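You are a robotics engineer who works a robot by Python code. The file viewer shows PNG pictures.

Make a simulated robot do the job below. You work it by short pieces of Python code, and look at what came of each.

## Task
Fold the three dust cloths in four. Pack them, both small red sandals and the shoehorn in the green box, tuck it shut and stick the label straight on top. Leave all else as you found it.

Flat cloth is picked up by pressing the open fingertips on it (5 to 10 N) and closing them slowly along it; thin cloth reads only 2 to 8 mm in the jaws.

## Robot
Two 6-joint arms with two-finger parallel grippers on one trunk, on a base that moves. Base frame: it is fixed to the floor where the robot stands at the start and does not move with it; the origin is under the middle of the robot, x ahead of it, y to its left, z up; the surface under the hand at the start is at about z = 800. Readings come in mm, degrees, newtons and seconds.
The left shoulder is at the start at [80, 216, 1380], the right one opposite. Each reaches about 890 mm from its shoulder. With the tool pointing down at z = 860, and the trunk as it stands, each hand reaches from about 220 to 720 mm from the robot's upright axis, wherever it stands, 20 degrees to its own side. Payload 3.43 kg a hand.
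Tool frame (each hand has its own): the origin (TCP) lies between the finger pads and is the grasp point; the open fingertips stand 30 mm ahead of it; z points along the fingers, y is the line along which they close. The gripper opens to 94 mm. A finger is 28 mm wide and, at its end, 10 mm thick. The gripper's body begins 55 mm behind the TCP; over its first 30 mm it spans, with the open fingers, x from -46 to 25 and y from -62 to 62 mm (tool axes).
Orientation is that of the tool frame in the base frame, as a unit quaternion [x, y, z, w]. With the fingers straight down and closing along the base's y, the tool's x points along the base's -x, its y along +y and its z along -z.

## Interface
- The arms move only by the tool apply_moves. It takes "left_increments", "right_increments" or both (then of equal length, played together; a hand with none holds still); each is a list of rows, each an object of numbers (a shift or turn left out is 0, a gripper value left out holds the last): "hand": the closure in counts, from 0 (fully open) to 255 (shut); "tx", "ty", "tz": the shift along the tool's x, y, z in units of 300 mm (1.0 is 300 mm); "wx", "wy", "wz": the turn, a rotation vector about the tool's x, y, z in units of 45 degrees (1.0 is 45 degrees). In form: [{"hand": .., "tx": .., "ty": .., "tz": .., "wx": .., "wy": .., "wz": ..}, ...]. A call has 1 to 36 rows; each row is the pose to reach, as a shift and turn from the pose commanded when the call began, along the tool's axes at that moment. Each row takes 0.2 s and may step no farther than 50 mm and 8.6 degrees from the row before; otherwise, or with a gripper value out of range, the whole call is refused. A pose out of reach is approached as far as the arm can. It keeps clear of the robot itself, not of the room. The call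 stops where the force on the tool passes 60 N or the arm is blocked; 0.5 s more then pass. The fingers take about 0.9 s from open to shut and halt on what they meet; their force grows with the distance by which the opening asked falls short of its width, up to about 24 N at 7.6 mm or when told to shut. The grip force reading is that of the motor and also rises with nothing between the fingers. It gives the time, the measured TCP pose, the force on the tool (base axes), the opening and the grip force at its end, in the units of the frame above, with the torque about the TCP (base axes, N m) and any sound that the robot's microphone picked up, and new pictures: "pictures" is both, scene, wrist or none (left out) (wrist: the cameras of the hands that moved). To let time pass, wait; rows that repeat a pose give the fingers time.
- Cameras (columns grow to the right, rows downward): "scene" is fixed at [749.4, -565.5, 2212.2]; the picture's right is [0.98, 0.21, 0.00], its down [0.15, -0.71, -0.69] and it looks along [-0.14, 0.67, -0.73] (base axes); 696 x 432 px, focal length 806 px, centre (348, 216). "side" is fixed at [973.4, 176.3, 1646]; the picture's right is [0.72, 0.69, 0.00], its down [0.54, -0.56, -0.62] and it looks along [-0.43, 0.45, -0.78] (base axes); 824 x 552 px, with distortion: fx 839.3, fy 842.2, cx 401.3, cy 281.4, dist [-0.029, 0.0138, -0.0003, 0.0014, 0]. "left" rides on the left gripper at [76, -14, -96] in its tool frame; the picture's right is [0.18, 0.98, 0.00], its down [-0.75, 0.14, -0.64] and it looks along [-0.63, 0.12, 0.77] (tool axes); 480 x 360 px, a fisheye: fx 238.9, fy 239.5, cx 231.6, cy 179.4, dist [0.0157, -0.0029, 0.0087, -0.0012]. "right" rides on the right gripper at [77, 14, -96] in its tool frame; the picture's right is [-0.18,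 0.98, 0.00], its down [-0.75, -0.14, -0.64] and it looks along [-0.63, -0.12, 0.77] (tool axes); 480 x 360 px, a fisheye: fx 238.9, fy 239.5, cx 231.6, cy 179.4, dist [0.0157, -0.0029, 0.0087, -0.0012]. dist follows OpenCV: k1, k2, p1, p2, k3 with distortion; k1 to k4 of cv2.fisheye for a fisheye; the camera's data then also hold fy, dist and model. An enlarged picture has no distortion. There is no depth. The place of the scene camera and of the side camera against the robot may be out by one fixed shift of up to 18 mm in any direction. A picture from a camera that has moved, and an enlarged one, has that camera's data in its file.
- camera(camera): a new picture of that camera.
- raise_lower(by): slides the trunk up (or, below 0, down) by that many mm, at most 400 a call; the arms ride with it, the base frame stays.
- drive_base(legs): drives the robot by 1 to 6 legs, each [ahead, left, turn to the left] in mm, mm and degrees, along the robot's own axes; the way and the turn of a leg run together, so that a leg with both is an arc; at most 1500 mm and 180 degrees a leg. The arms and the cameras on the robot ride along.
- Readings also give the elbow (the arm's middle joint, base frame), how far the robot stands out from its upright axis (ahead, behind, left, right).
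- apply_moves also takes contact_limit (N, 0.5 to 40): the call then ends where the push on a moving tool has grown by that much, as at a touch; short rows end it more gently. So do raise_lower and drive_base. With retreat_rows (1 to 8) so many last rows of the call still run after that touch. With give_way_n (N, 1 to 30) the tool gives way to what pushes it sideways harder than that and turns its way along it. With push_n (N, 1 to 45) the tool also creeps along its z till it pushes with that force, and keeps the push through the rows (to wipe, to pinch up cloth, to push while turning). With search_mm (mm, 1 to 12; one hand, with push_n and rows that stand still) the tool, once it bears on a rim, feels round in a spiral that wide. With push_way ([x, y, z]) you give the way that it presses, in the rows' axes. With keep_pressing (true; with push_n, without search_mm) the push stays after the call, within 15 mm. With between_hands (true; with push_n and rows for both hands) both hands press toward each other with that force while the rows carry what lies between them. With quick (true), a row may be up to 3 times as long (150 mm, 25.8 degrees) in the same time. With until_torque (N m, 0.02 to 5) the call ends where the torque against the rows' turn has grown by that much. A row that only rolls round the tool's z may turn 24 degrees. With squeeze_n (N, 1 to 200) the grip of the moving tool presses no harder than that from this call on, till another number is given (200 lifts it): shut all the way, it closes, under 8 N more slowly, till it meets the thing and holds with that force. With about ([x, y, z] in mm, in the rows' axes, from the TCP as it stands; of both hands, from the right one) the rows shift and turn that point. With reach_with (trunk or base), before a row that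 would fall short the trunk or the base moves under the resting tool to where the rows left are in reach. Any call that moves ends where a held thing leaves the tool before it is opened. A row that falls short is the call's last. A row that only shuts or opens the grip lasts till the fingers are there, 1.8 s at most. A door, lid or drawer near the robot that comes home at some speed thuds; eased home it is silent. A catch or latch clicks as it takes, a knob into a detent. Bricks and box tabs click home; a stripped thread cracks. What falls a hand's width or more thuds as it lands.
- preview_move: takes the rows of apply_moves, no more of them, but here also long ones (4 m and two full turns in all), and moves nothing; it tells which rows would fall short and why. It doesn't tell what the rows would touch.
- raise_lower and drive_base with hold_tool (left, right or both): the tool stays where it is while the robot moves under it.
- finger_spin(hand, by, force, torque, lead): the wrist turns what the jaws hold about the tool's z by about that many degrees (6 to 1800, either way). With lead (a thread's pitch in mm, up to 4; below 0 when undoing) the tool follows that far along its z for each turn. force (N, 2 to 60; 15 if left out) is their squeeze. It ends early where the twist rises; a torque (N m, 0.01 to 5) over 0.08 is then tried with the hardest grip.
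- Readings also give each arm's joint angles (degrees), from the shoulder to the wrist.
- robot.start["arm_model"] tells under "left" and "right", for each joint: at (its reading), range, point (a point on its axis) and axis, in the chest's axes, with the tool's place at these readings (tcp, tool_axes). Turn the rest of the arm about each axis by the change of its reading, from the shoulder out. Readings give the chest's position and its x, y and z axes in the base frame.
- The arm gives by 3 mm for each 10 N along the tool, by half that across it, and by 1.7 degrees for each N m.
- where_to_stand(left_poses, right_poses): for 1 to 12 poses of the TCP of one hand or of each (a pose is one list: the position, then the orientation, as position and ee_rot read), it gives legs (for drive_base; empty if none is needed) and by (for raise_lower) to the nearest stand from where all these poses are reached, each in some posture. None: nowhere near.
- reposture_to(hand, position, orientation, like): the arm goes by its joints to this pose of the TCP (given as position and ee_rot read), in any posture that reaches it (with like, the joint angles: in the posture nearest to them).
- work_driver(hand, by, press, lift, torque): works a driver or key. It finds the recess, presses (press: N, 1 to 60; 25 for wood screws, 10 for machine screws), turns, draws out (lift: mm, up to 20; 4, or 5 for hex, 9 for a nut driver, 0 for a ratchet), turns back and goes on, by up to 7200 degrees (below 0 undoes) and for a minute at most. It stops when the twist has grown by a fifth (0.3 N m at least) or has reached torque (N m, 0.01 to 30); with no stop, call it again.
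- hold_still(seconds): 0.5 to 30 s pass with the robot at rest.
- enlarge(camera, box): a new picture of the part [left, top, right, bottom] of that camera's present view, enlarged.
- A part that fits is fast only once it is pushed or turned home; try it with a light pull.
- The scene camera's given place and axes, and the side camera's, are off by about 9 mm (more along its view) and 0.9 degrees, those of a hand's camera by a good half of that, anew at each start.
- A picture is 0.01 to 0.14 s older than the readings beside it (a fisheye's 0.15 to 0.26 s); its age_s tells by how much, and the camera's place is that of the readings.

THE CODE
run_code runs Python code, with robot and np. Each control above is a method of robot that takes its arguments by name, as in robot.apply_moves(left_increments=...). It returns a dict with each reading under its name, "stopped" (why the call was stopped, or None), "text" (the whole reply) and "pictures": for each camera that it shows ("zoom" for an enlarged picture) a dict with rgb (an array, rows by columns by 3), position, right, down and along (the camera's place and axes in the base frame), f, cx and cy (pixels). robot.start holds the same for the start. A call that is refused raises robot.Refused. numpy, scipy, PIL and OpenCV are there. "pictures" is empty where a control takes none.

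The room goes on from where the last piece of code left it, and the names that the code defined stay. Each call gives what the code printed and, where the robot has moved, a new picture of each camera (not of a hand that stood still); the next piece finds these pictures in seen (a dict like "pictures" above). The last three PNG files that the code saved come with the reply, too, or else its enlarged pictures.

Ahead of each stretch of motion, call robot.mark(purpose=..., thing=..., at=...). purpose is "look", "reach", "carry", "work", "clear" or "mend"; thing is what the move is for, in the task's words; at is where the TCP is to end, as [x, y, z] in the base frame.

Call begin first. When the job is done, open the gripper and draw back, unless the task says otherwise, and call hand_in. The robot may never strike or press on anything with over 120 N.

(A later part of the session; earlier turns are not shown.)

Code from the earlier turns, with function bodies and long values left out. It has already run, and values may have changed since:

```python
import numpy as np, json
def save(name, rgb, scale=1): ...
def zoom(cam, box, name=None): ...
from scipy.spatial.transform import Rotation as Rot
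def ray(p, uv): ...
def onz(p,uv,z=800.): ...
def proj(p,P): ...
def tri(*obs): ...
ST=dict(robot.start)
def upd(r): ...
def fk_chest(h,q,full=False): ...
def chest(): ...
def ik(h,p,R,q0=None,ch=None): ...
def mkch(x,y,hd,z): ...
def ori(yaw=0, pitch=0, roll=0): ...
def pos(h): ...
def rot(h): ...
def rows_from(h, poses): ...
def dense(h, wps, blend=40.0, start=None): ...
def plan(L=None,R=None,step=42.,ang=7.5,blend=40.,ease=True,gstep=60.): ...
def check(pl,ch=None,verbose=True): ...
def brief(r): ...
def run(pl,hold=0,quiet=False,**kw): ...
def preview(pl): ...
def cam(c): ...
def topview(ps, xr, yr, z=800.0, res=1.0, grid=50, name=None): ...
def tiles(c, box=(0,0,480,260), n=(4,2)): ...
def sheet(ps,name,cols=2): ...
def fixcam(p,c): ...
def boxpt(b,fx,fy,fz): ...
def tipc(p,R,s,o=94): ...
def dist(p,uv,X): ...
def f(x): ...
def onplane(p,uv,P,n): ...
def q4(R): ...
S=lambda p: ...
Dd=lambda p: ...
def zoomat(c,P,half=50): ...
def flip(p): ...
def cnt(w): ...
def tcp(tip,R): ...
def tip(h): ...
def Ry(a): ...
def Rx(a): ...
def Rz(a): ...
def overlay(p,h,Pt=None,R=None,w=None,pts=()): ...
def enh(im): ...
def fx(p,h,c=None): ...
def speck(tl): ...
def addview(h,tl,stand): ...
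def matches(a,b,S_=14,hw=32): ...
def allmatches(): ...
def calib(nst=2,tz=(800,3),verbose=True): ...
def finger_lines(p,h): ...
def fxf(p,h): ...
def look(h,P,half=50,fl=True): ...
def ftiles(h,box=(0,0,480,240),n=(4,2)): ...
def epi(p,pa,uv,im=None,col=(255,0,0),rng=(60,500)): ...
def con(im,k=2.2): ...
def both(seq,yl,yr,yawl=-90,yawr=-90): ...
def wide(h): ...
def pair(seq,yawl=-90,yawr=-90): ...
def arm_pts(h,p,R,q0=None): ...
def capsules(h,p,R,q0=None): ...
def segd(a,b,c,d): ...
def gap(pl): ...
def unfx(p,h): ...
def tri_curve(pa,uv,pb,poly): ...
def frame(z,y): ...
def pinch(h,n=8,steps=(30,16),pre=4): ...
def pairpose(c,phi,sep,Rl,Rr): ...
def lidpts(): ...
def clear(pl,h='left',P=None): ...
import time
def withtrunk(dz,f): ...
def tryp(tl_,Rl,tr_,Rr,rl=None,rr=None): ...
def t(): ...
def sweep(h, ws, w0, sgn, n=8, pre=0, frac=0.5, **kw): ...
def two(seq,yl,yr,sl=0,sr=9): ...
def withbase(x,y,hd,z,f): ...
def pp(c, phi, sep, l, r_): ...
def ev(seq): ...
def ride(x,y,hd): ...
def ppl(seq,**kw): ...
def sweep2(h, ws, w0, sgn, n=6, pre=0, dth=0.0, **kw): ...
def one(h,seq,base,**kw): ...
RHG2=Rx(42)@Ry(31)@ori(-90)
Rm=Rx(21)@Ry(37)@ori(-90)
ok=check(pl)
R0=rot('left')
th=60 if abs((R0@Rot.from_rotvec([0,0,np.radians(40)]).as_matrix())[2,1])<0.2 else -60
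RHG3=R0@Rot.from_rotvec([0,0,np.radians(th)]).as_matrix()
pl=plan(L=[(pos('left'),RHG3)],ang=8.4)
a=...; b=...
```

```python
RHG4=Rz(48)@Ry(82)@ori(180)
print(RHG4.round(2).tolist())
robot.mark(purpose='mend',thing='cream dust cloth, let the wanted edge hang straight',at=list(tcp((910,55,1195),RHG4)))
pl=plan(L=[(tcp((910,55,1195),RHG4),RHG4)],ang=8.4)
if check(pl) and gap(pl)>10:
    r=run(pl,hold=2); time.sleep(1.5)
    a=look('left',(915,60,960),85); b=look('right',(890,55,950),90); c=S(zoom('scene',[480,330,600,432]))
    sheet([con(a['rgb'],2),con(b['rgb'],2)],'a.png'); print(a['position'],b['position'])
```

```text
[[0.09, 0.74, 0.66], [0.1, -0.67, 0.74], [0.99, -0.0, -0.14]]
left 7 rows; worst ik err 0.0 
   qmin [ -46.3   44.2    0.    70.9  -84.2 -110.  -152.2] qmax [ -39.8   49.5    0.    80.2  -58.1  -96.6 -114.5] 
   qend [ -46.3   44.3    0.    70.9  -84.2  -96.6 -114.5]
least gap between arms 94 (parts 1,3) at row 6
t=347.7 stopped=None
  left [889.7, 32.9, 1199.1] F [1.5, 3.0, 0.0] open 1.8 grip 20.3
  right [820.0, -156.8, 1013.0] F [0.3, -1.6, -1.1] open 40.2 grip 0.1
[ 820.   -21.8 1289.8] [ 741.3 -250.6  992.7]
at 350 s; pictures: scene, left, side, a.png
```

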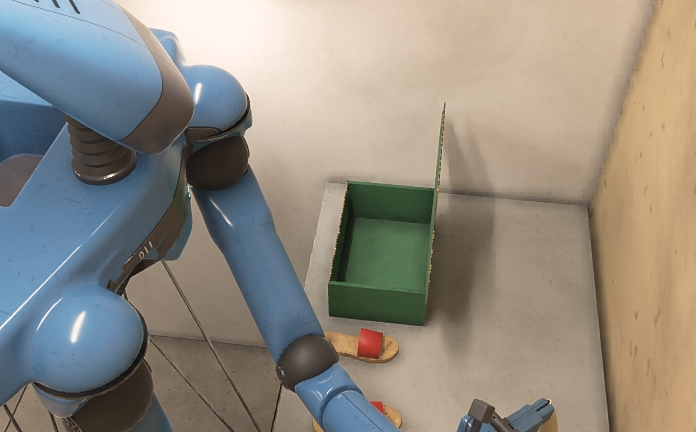

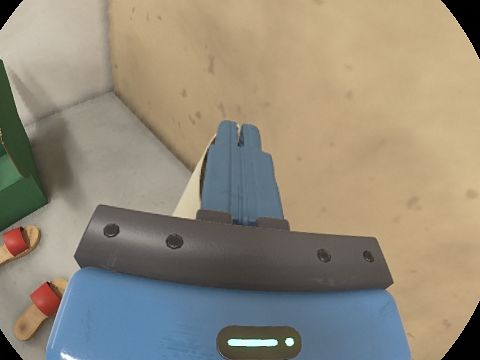

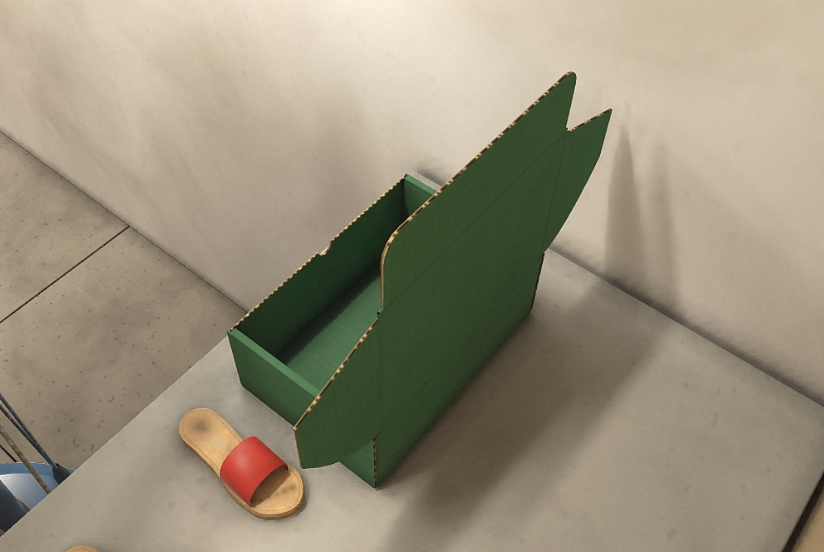

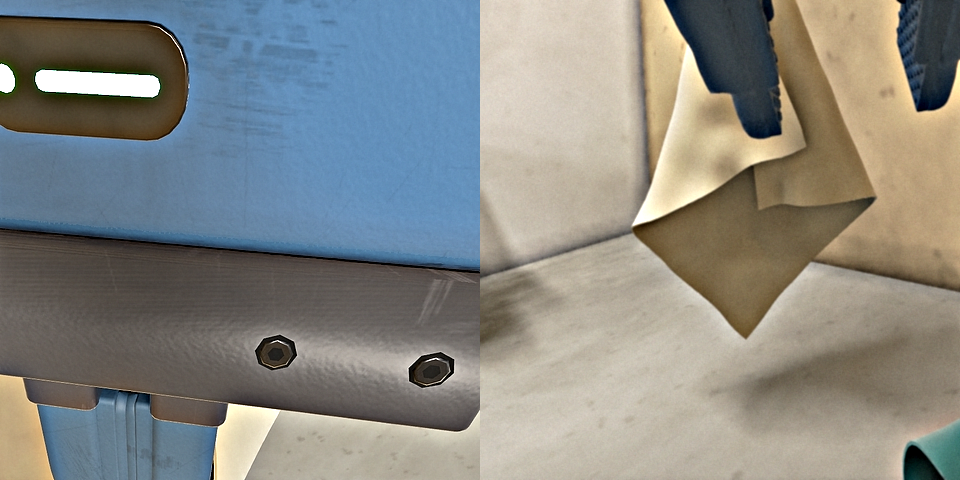

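```python
b1=b; uv1=(278,209); uvo=(325,147)
o,d=ray(b1,uv1); print([ (o+d*t).round(0).tolist() for t in (280,310,340,370)])
print(ST['left_elbow'])
RA=ori(15,80)
robot.mark(purpose='mend',thing='cream dust cloth, second corner',at=list(tcp((815,-10,940),RA)))
pl=plan(R=[(tcp((815,-15,945),RA),RA,cnt(44))],step=32,ang=7.5)
ok=check(pl); g=gap(pl)
```

```text
[[865.0, -4.0, 944.0], [878.0, 22.0, 939.0], [891.0, 49.0, 934.0], [905.0, 75.0, 929.0]]
[541.0, 99.0, 1126.0]
right 7 rows; worst ik err 0.0 
   qmin [-12.9 -17.3   0.  107.3   5.8 -88.6 -62.8] qmax [ 24.7   6.6   0.  114.8  60.  -13.6  -5.9] 
   qend [-12.9 -17.3   0.  110.9   5.8 -13.6  -5.9]
least gap between arms 94 (parts 1,3) at row 0
at 350 s; pictures: none, as the robot has not moved
```

```python
r=run(pl,hold=1)
b2=look('right',(890,45,940),80); save('a.png',epi(dict(b2,rgb=con(b2['rgb'],2)),b1,uv1,rng=(250,420))); print(b2['position'])
```

```text
t=354.4 stopped=None
  left [889.8, 32.9, 1199.2] F [1.9, 0.9, 0.1] open 1.8 grip 20.1
  right [786.0, -22.6, 950.7] F [-1.1, -1.1, 0.3] open 43.2 grip 0.0
[676.7 -41.1 894.1]
at 355 s; pictures: scene, right, side, a.png
```

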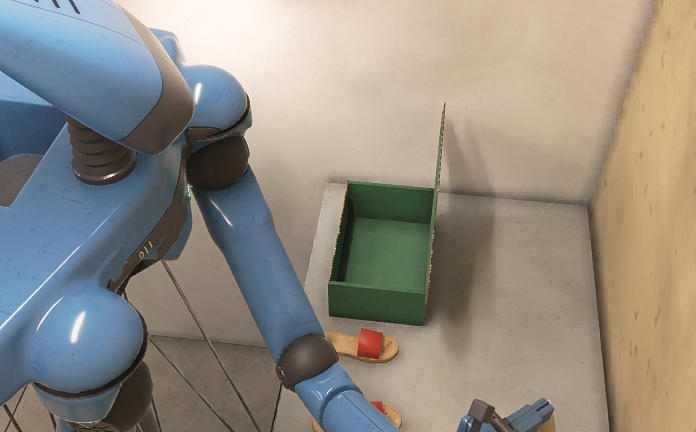

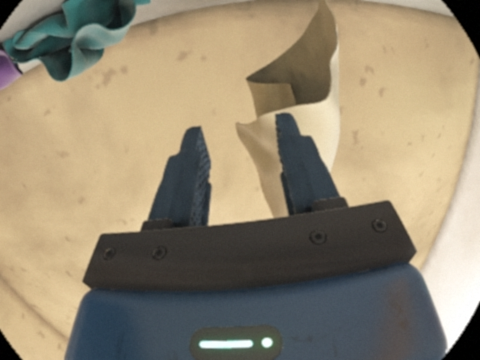

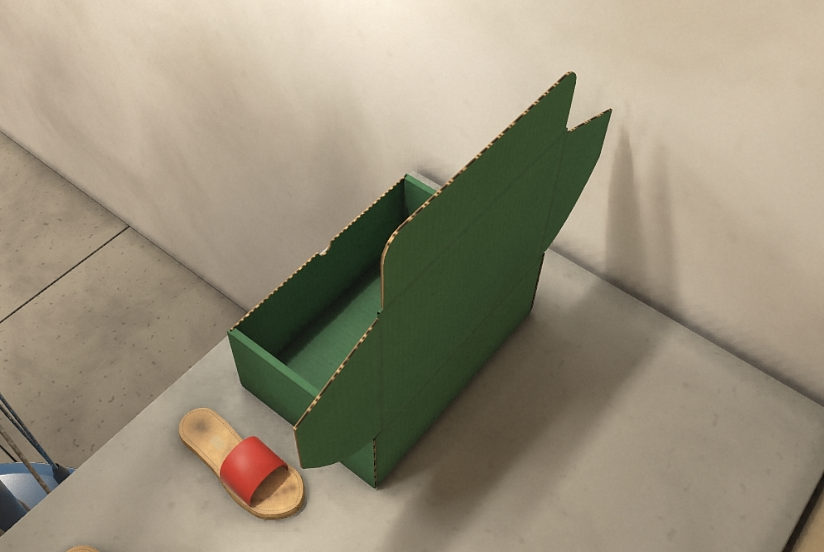

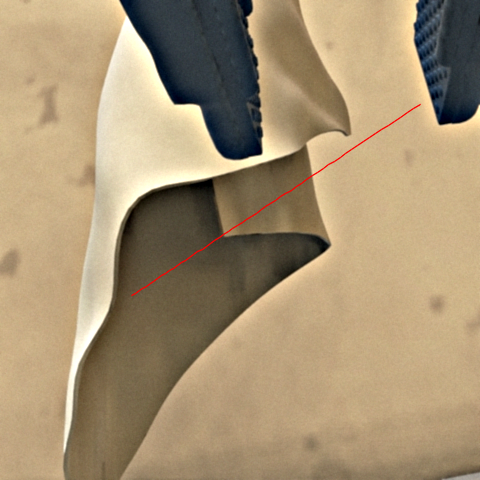

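```python
C,e=tri((b1,uv1),(b2,(223,236))); print('corner',C,e)
print('outer corner',tri((b1,uvo),(b2,(349,135))))
low1=[(278,209),(300,205),(330,206),(360,203),(394,198)]
for uv in [(250,234),(280,235),(310,238),(329,244)]: print('low',uv,tri_curve(b2,uv,b1,low1))
print('upper',tri_curve(b2,(213,180),b1,[(278,209),(274,168),(270,130)]))
out1=[(325,147),(300,156),(272,166),(245,186),(200,207),(165,224),(154,229)]
for uv in [(305,146),(260,166),(213,178),(160,188),(130,210),(118,250)]: print('outer',uv,tri_curve(b2,uv,b1,out1))
```

```text
corner [897.9  61.3 931.4] [0.3 0.3]
outer corner (array([910.1,   7.9, 966.4]), array([4.2, 4.2]))
low (250, 234) (array([909.2,  54.5, 931.4]), np.float64(0.04177858849302506))
low (280, 235) (array([918.5,  44.9, 929.6]), np.float64(0.0708905478803656))
low (310, 238) (array([930.1,  35.4, 927.4]), np.float64(0.006043153367773538))
low (329, 244) (array([946. ,  31.5, 925.1]), np.float64(0.033996282647618774))
upper (array([899.9,  65.3, 954.4]), np.float64(0.016090393370817132))
outer (305, 146) (array([923.5,  30.9, 967.2]), np.float64(1.2186404075129345))
outer (260, 166) (array([936.8,  58.1, 965.5]), np.float64(0.004295373462931617))
outer (213, 178) (array([921.5,  75.6, 961.2]), np.float64(0.0445559648640794))
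outer (160, 188) (array([873.4,  74.1, 949. ]), np.float64(0.02429779290244434))
outer (130, 210) (array([887.5,  95.5, 947.2]), np.float64(0.04263408328169308))
outer (118, 250) (array([999.8, 175.6, 954. ]), np.float64(0.021114108535252002))
at 355 s; pictures: none, as the robot has not moved
```

```python
RB=ori(-8,84); f=RB[:,2]; Pf=np.array([917,53,935.])
pl=plan(R=[(tcp(Pf-72*f+[0,-6,-5],RB),RB,cnt(40)),(tcp(Pf,RB),RB,cnt(40))],step=22,ang=5,blend=15)
ok=check(pl); g=gap(pl)
if ok and g>10:
    r=run(pl,hold=0)
    b3=look('right',Pf,45); save('a.png',con(b3['rgb'],2))
```

```text
right 9 rows; worst ik err 0.0 
   qmin [-38.2 -16.5   0.   81.2 -82.7 -46.7  19.4] qmax [-16.6   7.2   0.  110.  -19.1 -14.   85.6] 
   qend [-32.5   7.2   0.   81.2 -82.7 -41.4  85.6]
least gap between arms 64 (parts 0,1) at row 4
t=359.8 stopped=None
  left [889.9, 33.0, 1199.1] F [1.7, 0.6, 0.6] open 1.8 grip 20.5
  right [887.7, 57.4, 938.9] F [-0.4, -0.9, 0.8] open 40.2 grip 0.1
at 360 s; pictures: scene, right, side, a.png
```

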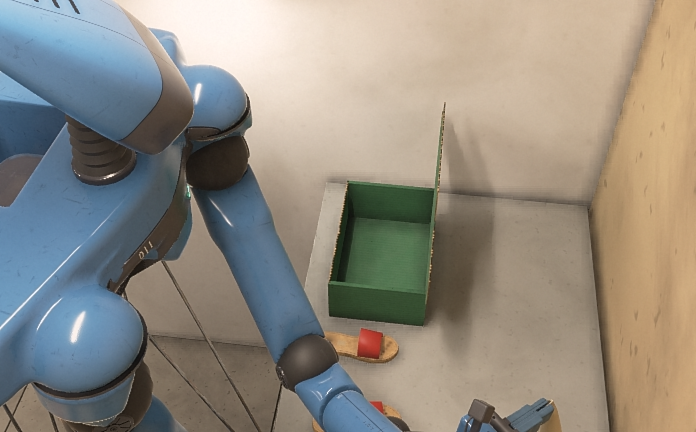

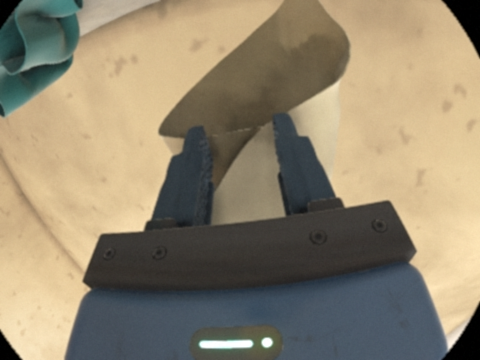

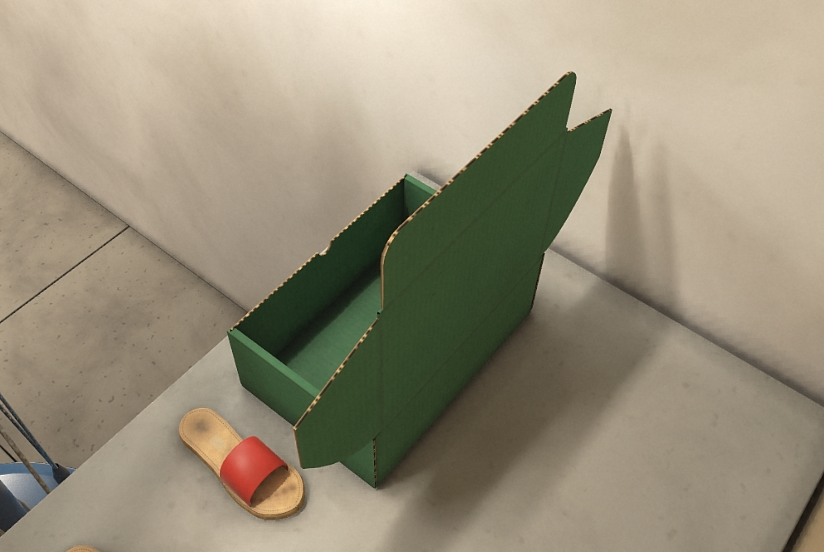

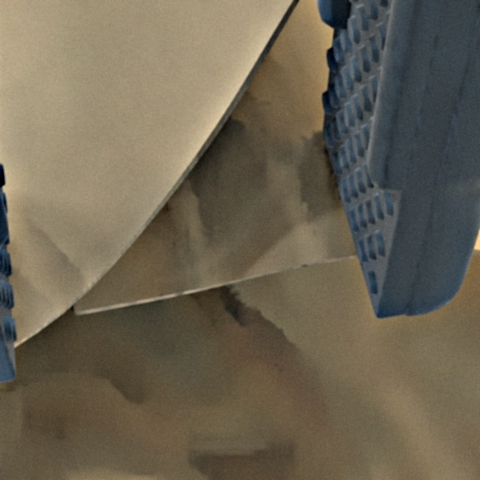

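```python
b3=look('right',Pf+[5,10,5],70); save('a.png',overlay(dict(b3,rgb=con(b3['rgb'],2)),'right',tip('right'),rot('right'),40))
print(b3['position'],tip('right'))
save('b.png',con(look('right',Pf+[0,20,0],130)['rgb'],2))
```

```text
[784.5  82.3 873.7] [917.3  53.3 935.9]
at 361 s; pictures: a.png, b.png
```

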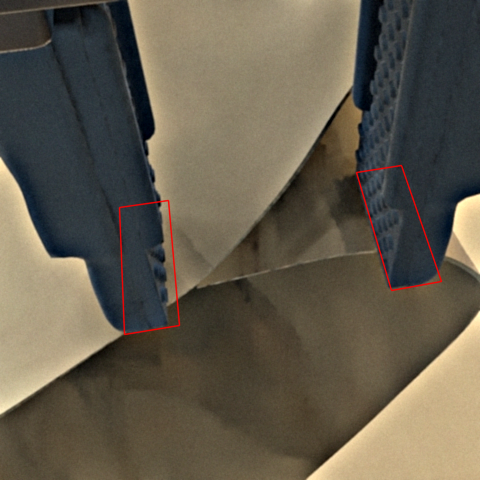

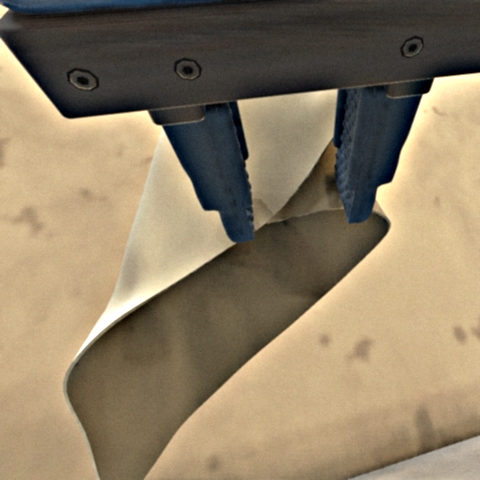

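```python
RHG5=Rz(56)@Ry(108)@ori(180)
robot.mark(purpose='mend',thing='cream dust cloth, uncover the second corner',at=list(tcp(Pf-65*f,RB)))
pl=plan(L=[(tcp((912,55,1200),RHG5),RHG5)],R=[(tcp(Pf-65*f+[0,-15,0],RB),RB,cnt(40))],step=25,ang=7)
ok=check(pl); g=gap(pl)
if ok and g>10:
    r=run(pl,hold=2); time.sleep(1.0)
    b4=look('right',(905,50,945),75); save('a.png',con(b4['rgb'],2)); print(b4['position'])
```

```text
left 5 rows; worst ik err 0.0 
   qmin [ -46.4   44.2    0.    44.8 -108.8  -98.7 -112.7] qmax [-44.9  48.3   0.   68.5 -87.4 -95.7 -96.2] 
   qend [ -44.9   48.3    0.    44.8 -108.8  -98.7  -96.2]
right 5 rows; worst ik err 0.0 
   qmin [-37.5  -1.9   0.   82.9 -82.6 -46.7  82.7] qmax [-33.    6.    0.   93.1 -80.6 -41.8  85.2] 
   qend [-37.5  -1.9   0.   93.1 -80.6 -46.7  82.7]
least gap between arms 68 (parts 1,1) at row 2
t=362.6 stopped=None
  left [896.3, 30.7, 1190.8] F [0.3, 3.0, 1.5] open 1.8 grip 20.2
  right [823.5, 50.8, 944.6] F [-0.6, -1.7, 0.2] open 40.2 grip 0.0
[720.3  75.9 879.5]
at 364 s; pictures: scene, right, left, side, a.png
```

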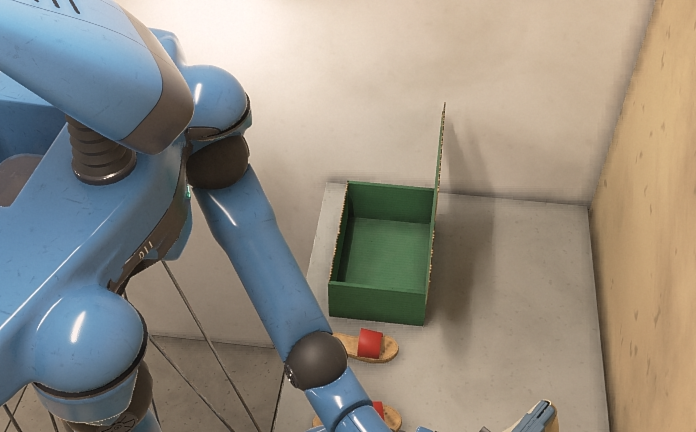

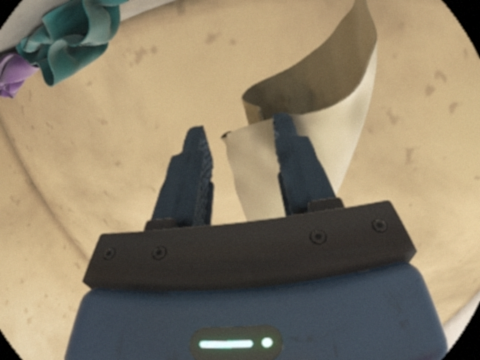

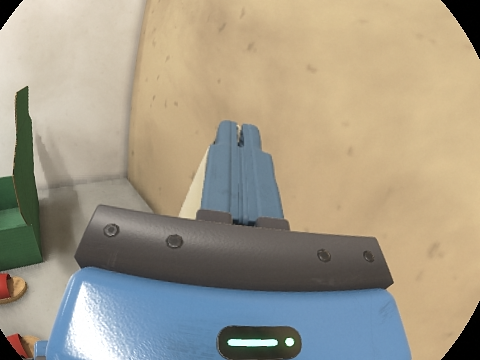

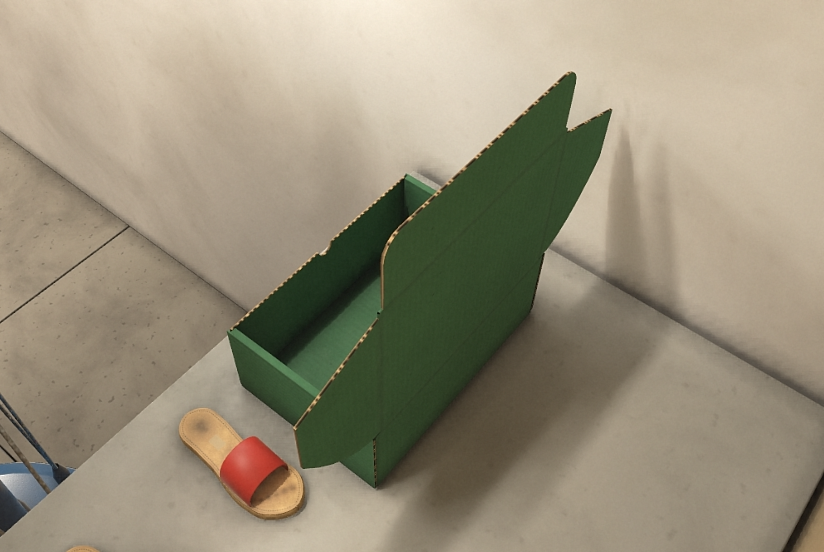

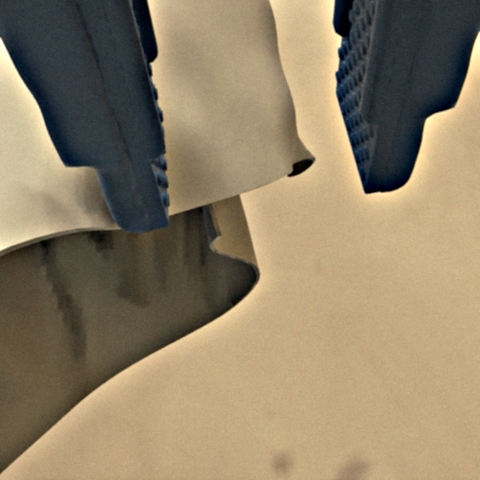

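```python
b4=look('right',(925,48,940),45); save('b.png',con(b4['rgb'],2))
b4w=look('right',(905,50,945),75)
for z in (925,930,935,940): print(z,onz(b4w,(212,245),z).round(0))
H=tip('left')-24*rot('left')[:,2]+12*rot('left')[:,0]; print(H)
o,d=ray(b4w,(212,245)); print([(int(t),int(np.linalg.norm(o+d*t-H))) for t in range(170,260,15)])
```

```text
925 [860.  60. 925.]
930 [876.  58. 930.]
935 [891.  57. 935.]
940 [906.  55. 940.]
[ 897.4   32.3 1204.1]
[(170, 274), (185, 268), (200, 264), (215, 260), (230, 257), (245, 255)]
at 367 s; pictures: b.png
```

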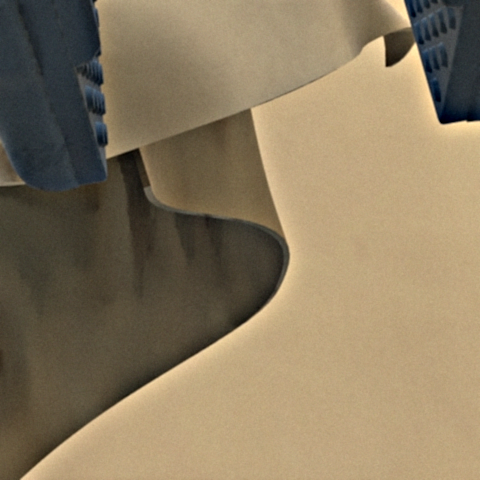

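```python
b4=look('right',(910,52,938),45)
robot.mark(purpose='mend',thing='cream dust cloth, second corner',at=list(tcp((872,56,922),RB)))
pl=plan(R=[(tcp((868,58,920),RB),RB,cnt(36))],step=14,ease=False); r=run(pl,hold=1)
b5=look('right',(910,52,938),45); sheet([con(b4['rgb'],2),con(b5['rgb'],2)],'a.png'); print(b4['position'],b5['position'])
```

```text
t=369.1 stopped=None
  left [896.2, 30.6, 1190.6] F [0.1, 3.0, 1.5] open 1.8 grip 20.4
  right [838.2, 62.4, 923.4] F [0.0, -1.3, -0.7] open 36.3 grip 0.0
[720.3  75.9 879.5] [734.6  87.4 859. ]
at 369 s; pictures: scene, right, side, a.png
```

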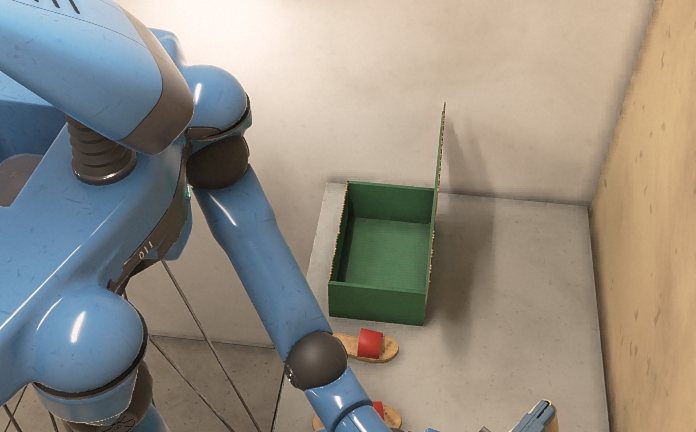

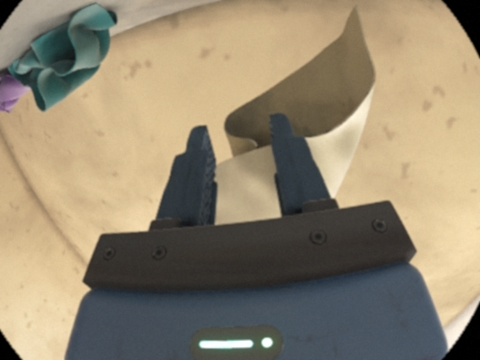

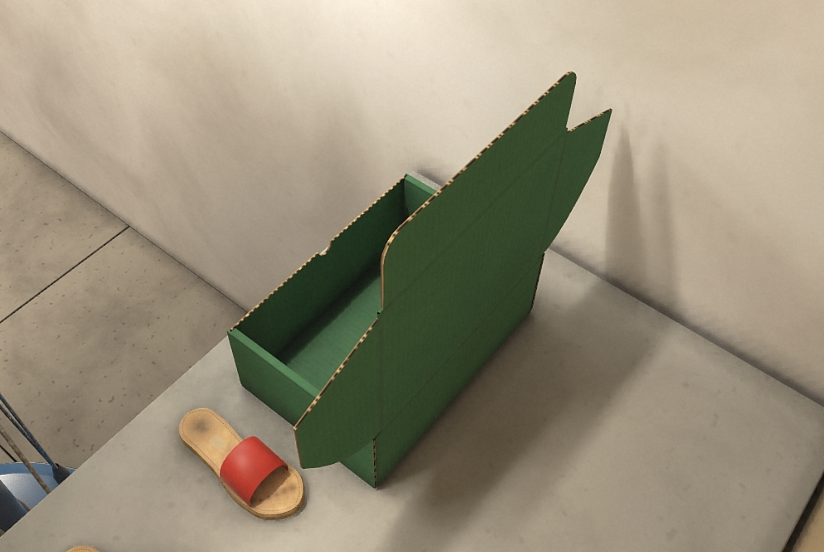

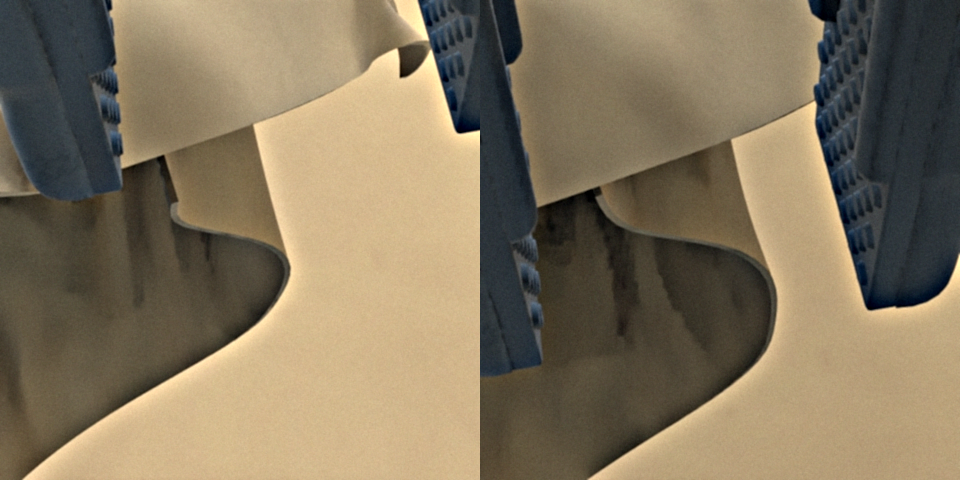

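```python
print('corner',tri((b4,(176,205)),(b5,(119,197))))
for uv in [(150,228),(200,238),(250,248),(292,290)]: print('low',uv,tri_curve(b5,uv,b4,[(176,205),(174,217),(195,229),(250,238),(280,252),(289,275)]))
for uv in [(60,205),(119,188),(180,167),(253,139),(330,103)]: print('outer',uv,tri_curve(b5,uv,b4,[(0,196),(60,185),(125,168),(165,155),(254,124),(310,102),(360,78)]))
for z in (930,935,940): print(z,onz(b5,(119,197),z).round(0))
b6=look('right',(910,52,938),45); save('a.png',con(b6['rgb'],2))
```

```text
corner (array([895.7,  62.5, 940.2]), array([3.8, 3.8]))
low (150, 228) (array([931.4,  56.1, 952. ]), np.float64(0.8085095184315312))
low (200, 238) (array([907.1,  53. , 938.3]), np.float64(0.0020626156995694573))
low (250, 248) (array([906.8,  45.4, 935.7]), np.float64(0.027707216804655255))
low (292, 290) (array([911.6,  39.3, 930.3]), np.float64(0.5898844880197482))
outer (60, 205) (array([934.6,  72. , 960.1]), np.float64(0.04619998703574359))
outer (119, 188) (array([930.4,  61.5, 960.4]), np.float64(0.01932944135721593))
outer (180, 167) (array([925.9,  50.7, 961.2]), np.float64(0.05354723931645518))
outer (253, 139) (array([916.8,  38.7, 960.7]), np.float64(0.00709397613961818))
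outer (330, 103) (array([905.3,  27.2, 960.2]), np.float64(0.03200342944254814))
930 [874.  69. 930.]
935 [884.  68. 935.]
940 [894.  67. 940.]
at 371 s; pictures: a.png
```

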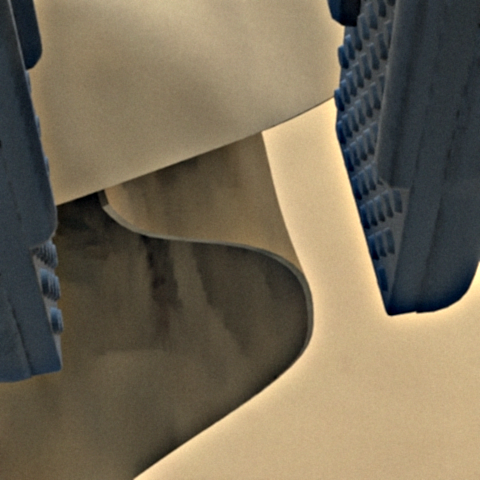

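```python
RHG6=Ry(42)@ori(-50); RWT2=ori(45,72)
robot.mark(purpose='mend',thing='cream dust cloth, offer the free corner to the right hand',at=list(tcp((910,50,1190),RHG6)))
Rm=Rz(25)@Ry(60)@ori(-135)
pl=plan(L=[(tcp((912,55,1198),RHG5),RHG5),(tcp((912,55,1192),RHG2),RHG2),(tcp((910,50,1190),RHG6),RHG6)],
        R=[(tcp((825,40,935),ori(0,80)),ori(0,80),cnt(40)),(tcp((795,-30,955),ori(25,72)),ori(25,72)),(tcp((790,-85,965),RWT2),RWT2)],step=36,ang=8)
ok=check(pl); g=gap(pl)
if ok and g>10:
    r=run(pl,hold=2); time.sleep(2.0)
    a=look('left',(890,40,960),65); b=look('right',(885,35,950),70)
    sheet([con(a['rgb'],2),con(b['rgb'],2)],'a.png'); print(a['position'],b['position'])
```

```text
left 20 rows; worst ik err 0.0 
   qmin [ -45.6   42.6    0.    44.3 -108.8 -114.6  -96.5] qmax [-32.1  52.7   0.  104.5 -21.5 -98.6 -32.6] 
   qend [ -32.1   42.6    0.   104.5  -21.5 -108.2  -32.6]
right 20 rows; worst ik err 0.0 
   qmin [-36.7 -18.1   0.   91.7 -79.9 -73.  -68.4] qmax [ 22.2  -2.4   0.  118.5  65.8 -22.3  82.9] 
   qend [ 22.2  -8.4   0.  112.5  65.8 -73.  -68.4]
least gap between arms 67 (parts 1,1) at row 1
t=375.3 stopped=None
  left [889.6, 50.4, 1212.5] F [1.3, 0.0, -0.8] open 1.8 grip 20.6
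  right [769.8, -105.3, 973.5] F [-0.1, -0.2, 0.0] open 40.2 grip 0.1
[ 777.4  101.7 1245.1] [ 679.2 -179.6  932.5]
at 378 s; pictures: scene, right, left, side, a.png
```

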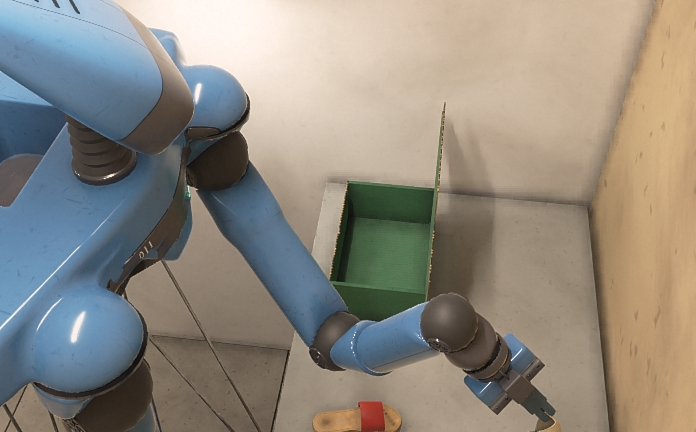

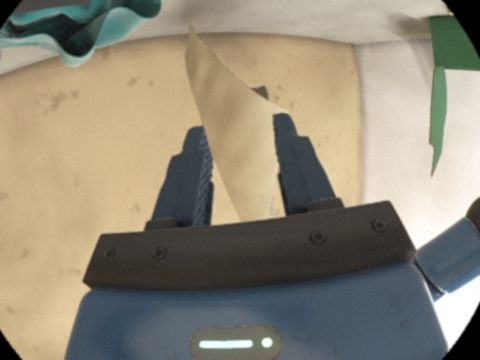

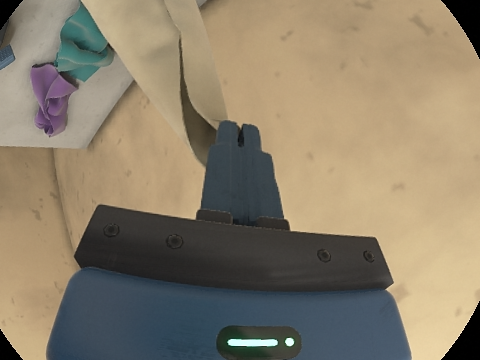

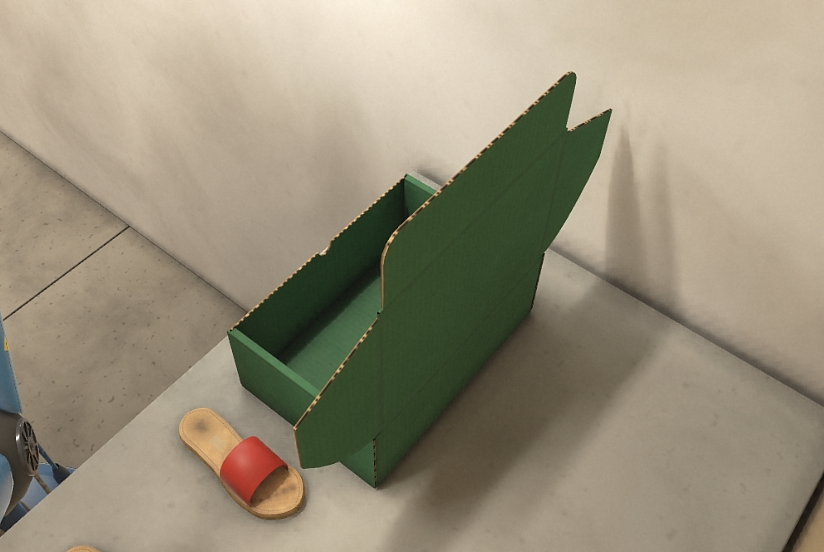

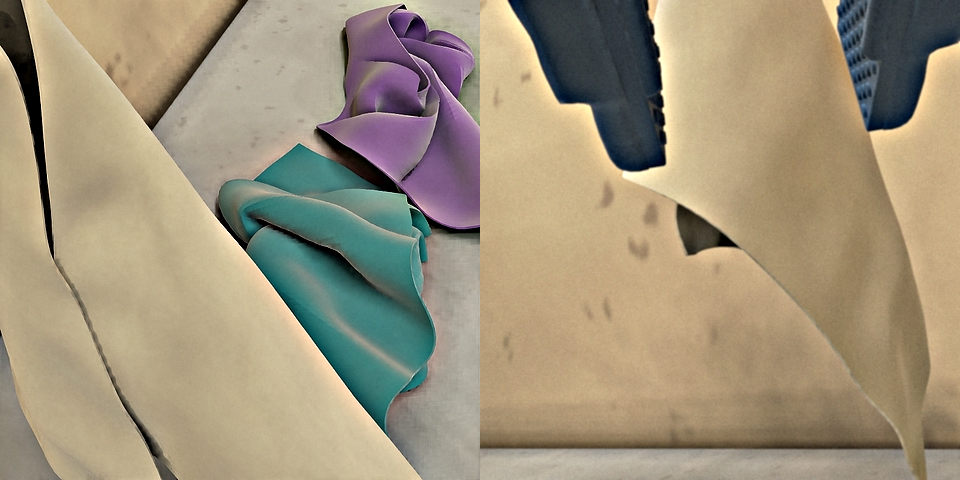

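```python
a=look('left',(850,60,950),75); b=look('right',(860,60,965),70)
sheet([con(a['rgb'],2),con(b['rgb'],2)],'a.png'); save('b.png',epi(dict(a,rgb=con(a['rgb'],2)),b,(240,240),rng=(200,420)))
c=S(zoom('scene',[490,380,600,432])); save('c.png',con(c['rgb'],2))
```

```text
at 380 s; pictures: a.png, b.png, c.png
```

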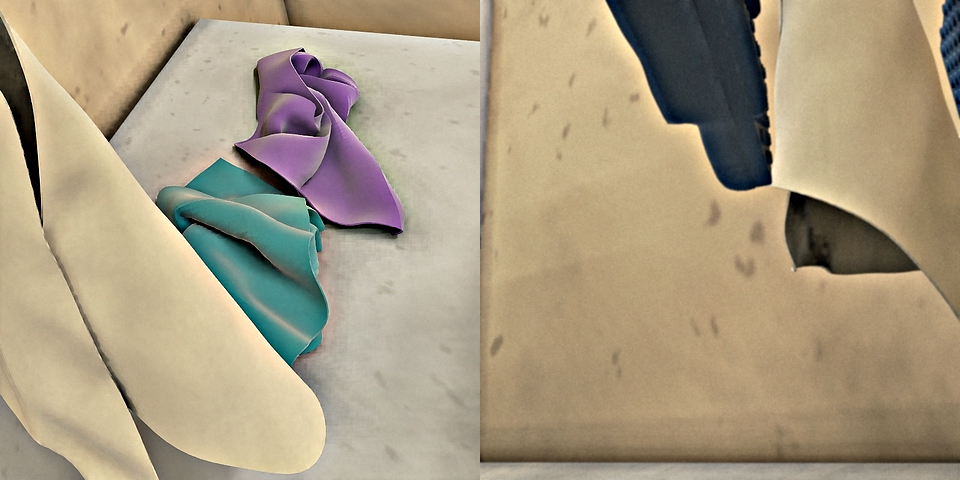

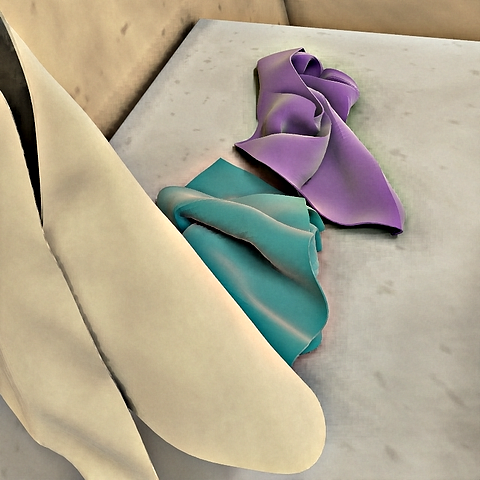

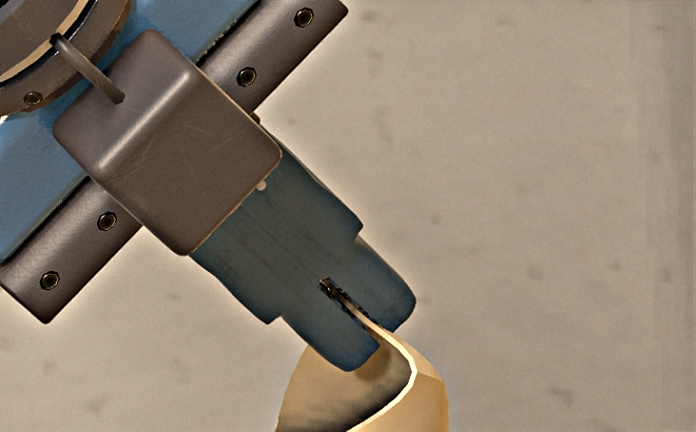

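```python
a=flip(fx(zoom('left',[60,0,280,4]),'left')); b=look('right',(870,95,930),50)
save('a.png',con(a['rgb'],2)); save('b.png',con(b['rgb'],2)); print(a['rgb'].shape)
```

```text
(480, 480, 3)
at 380 s; pictures: a.png, b.png
```

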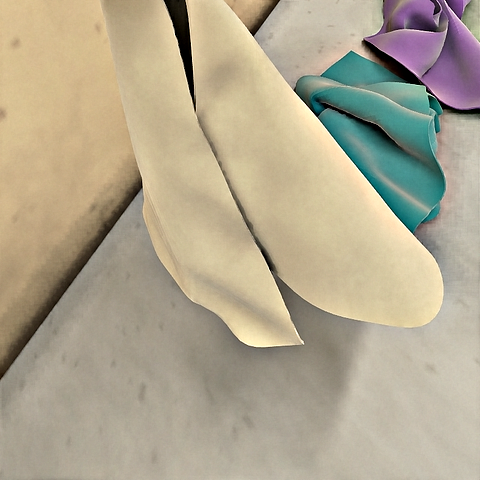

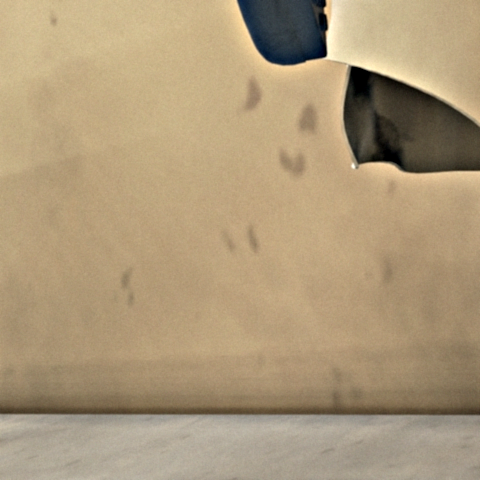

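```python
C,e=tri((a,(303,344)),(b,(354,166))); print(C,e)
for uv in [(275,346),(248,346),(225,320),(190,298)]: print(uv,tri_curve(a,uv,b,[(354,166),(362,163),(390,163),(402,170),(478,170),(560,175)]))
for uv in [(290,315),(272,275)]: print('up',uv,tri_curve(a,uv,b,[(354,166),(345,125),(346,90),(350,66),(356,0)]))
print('bulge',onz(a,(440,300),960),onz(a,(350,320),965),onz(a,(285,280),970))
```

```text
[884.7  53.5 937.7] [0.2 0.2]
(275, 346) (array([894. ,  64.6, 937.8]), np.float64(0.6111407192791772))
(248, 346) (array([903.4,  75.3, 938. ]), np.float64(0.6735872283855993))
(225, 320) (array([916.9,  77.4, 938.1]), np.float64(0.04971292127612215))
(190, 298) (array([939.2,  85.7, 933.8]), np.float64(0.038934067762770516))
up (290, 315) (array([884.8,  53.1, 962.1]), np.float64(0.019743602340988316))
up (272, 275) (array([889.5,  50.4, 983.4]), np.float64(0.08443081096363804))
bulge [842.7  -1.8 960. ] [864.5  34.8 965. ] [889.8  44.7 970. ]
at 380 s; pictures: none, as the robot has not moved
```

```python
RB=ori(16,85); f=RB[:,2]; Pf=np.array([902.5,65.5,940.])
robot.mark(purpose='mend',thing='cream dust cloth, second corner',at=list(tcp(Pf,RB)))
Rm=ori(28,76)
pl=plan(R=[(tcp((792,-15,958),Rm),Rm,cnt(38)),(tcp(Pf-80*f+[0,4,-4],RB),RB,cnt(38)),(tcp(Pf,RB),RB,cnt(38))],step=26,ang=6,blend=20)
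ok=check(pl); g=gap(pl)
if ok and g>10:
    r=run(pl,hold=0)
    b3=look('right',Pf-8*f,45); a=flip(fx(zoom('left',[60,0,280,4]),'left')); sheet([con(a['rgb'],2),con(b3['rgb'],2)],'a.png')
```

```text
right 10 rows; worst ik err 0.0 
   qmin [-23.6 -18.2   0.   90.4 -56.3 -67.  -66.8] qmax [ 19.2  -0.4   0.  116.9  64.4  -8.1  56.6] 
   qend [-21.6  -0.4   0.   90.4 -51.8  -8.1  52. ]
least gap between arms 129 (parts 0,1) at row 6
t=382.6 stopped=None
  left [889.9, 50.7, 1212.5] F [1.4, 1.2, -0.3] open 1.8 grip 20.7
  right [873.9, 57.7, 942.5] F [0.4, 0.1, -0.4] open 37.2 grip 0.0
at 383 s; pictures: scene, right, side, a.png
```

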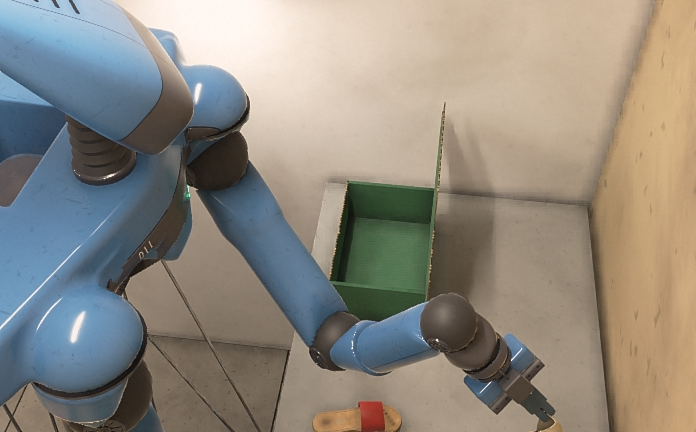

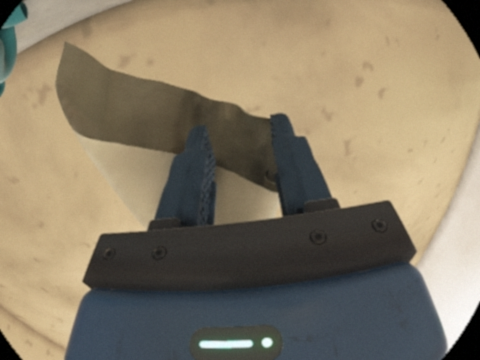

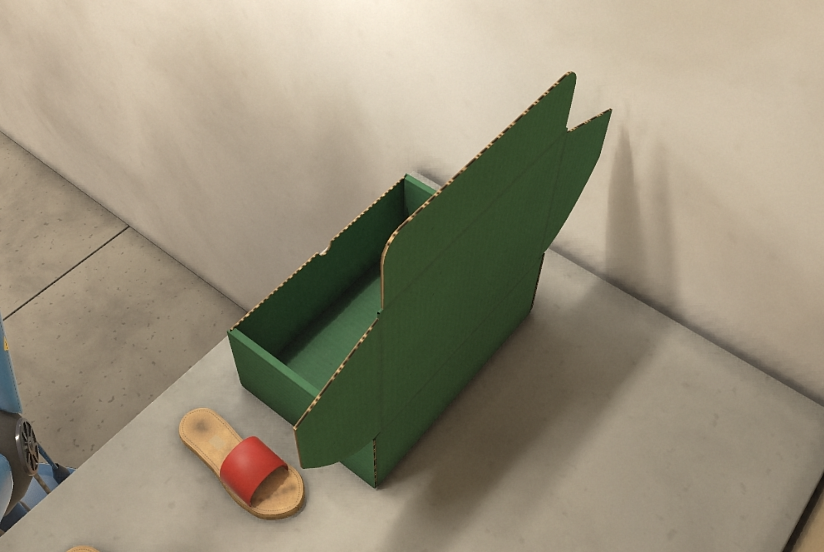

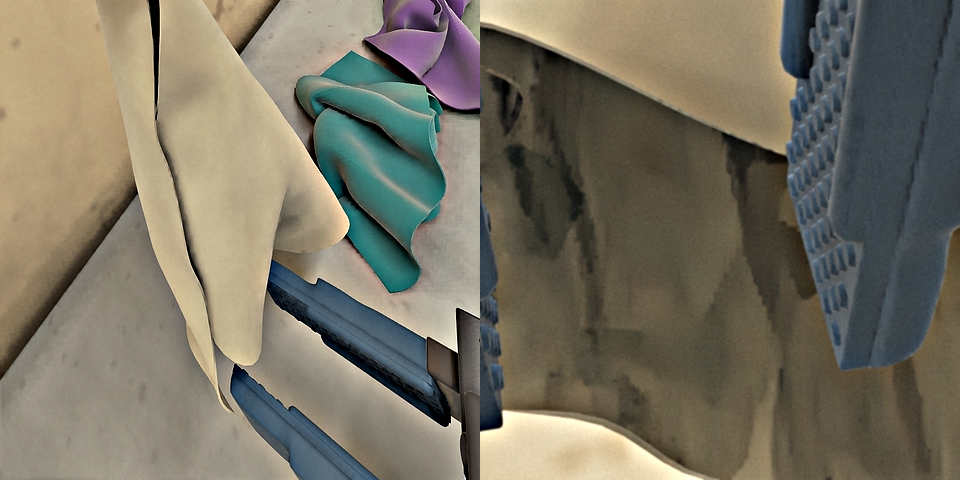

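```python
pl=plan(R=[(tcp(Pf-22*f+[0,0,-26],RB),RB,cnt(38))],step=18,ease=False); r=run(pl)
r=upd(robot.hold_still(seconds=5))
b=look('right',(885,55,940),60); a=flip(fx(zoom('left',[60,0,280,4]),'left')); sheet([con(a['rgb'],2),con(b['rgb'],2)],'a.png'); print(b['position'])
```

```text
t=384.9 stopped=None
  left [889.6, 50.5, 1212.7] F [2.1, 1.6, 0.0] open 1.8 grip 20.2
  right [852.0, 51.7, 918.9] F [-0.8, -0.8, 0.0] open 37.2 grip 0.1
[748.8  32.  852.5]
at 390 s; pictures: scene, right, side, a.png
```

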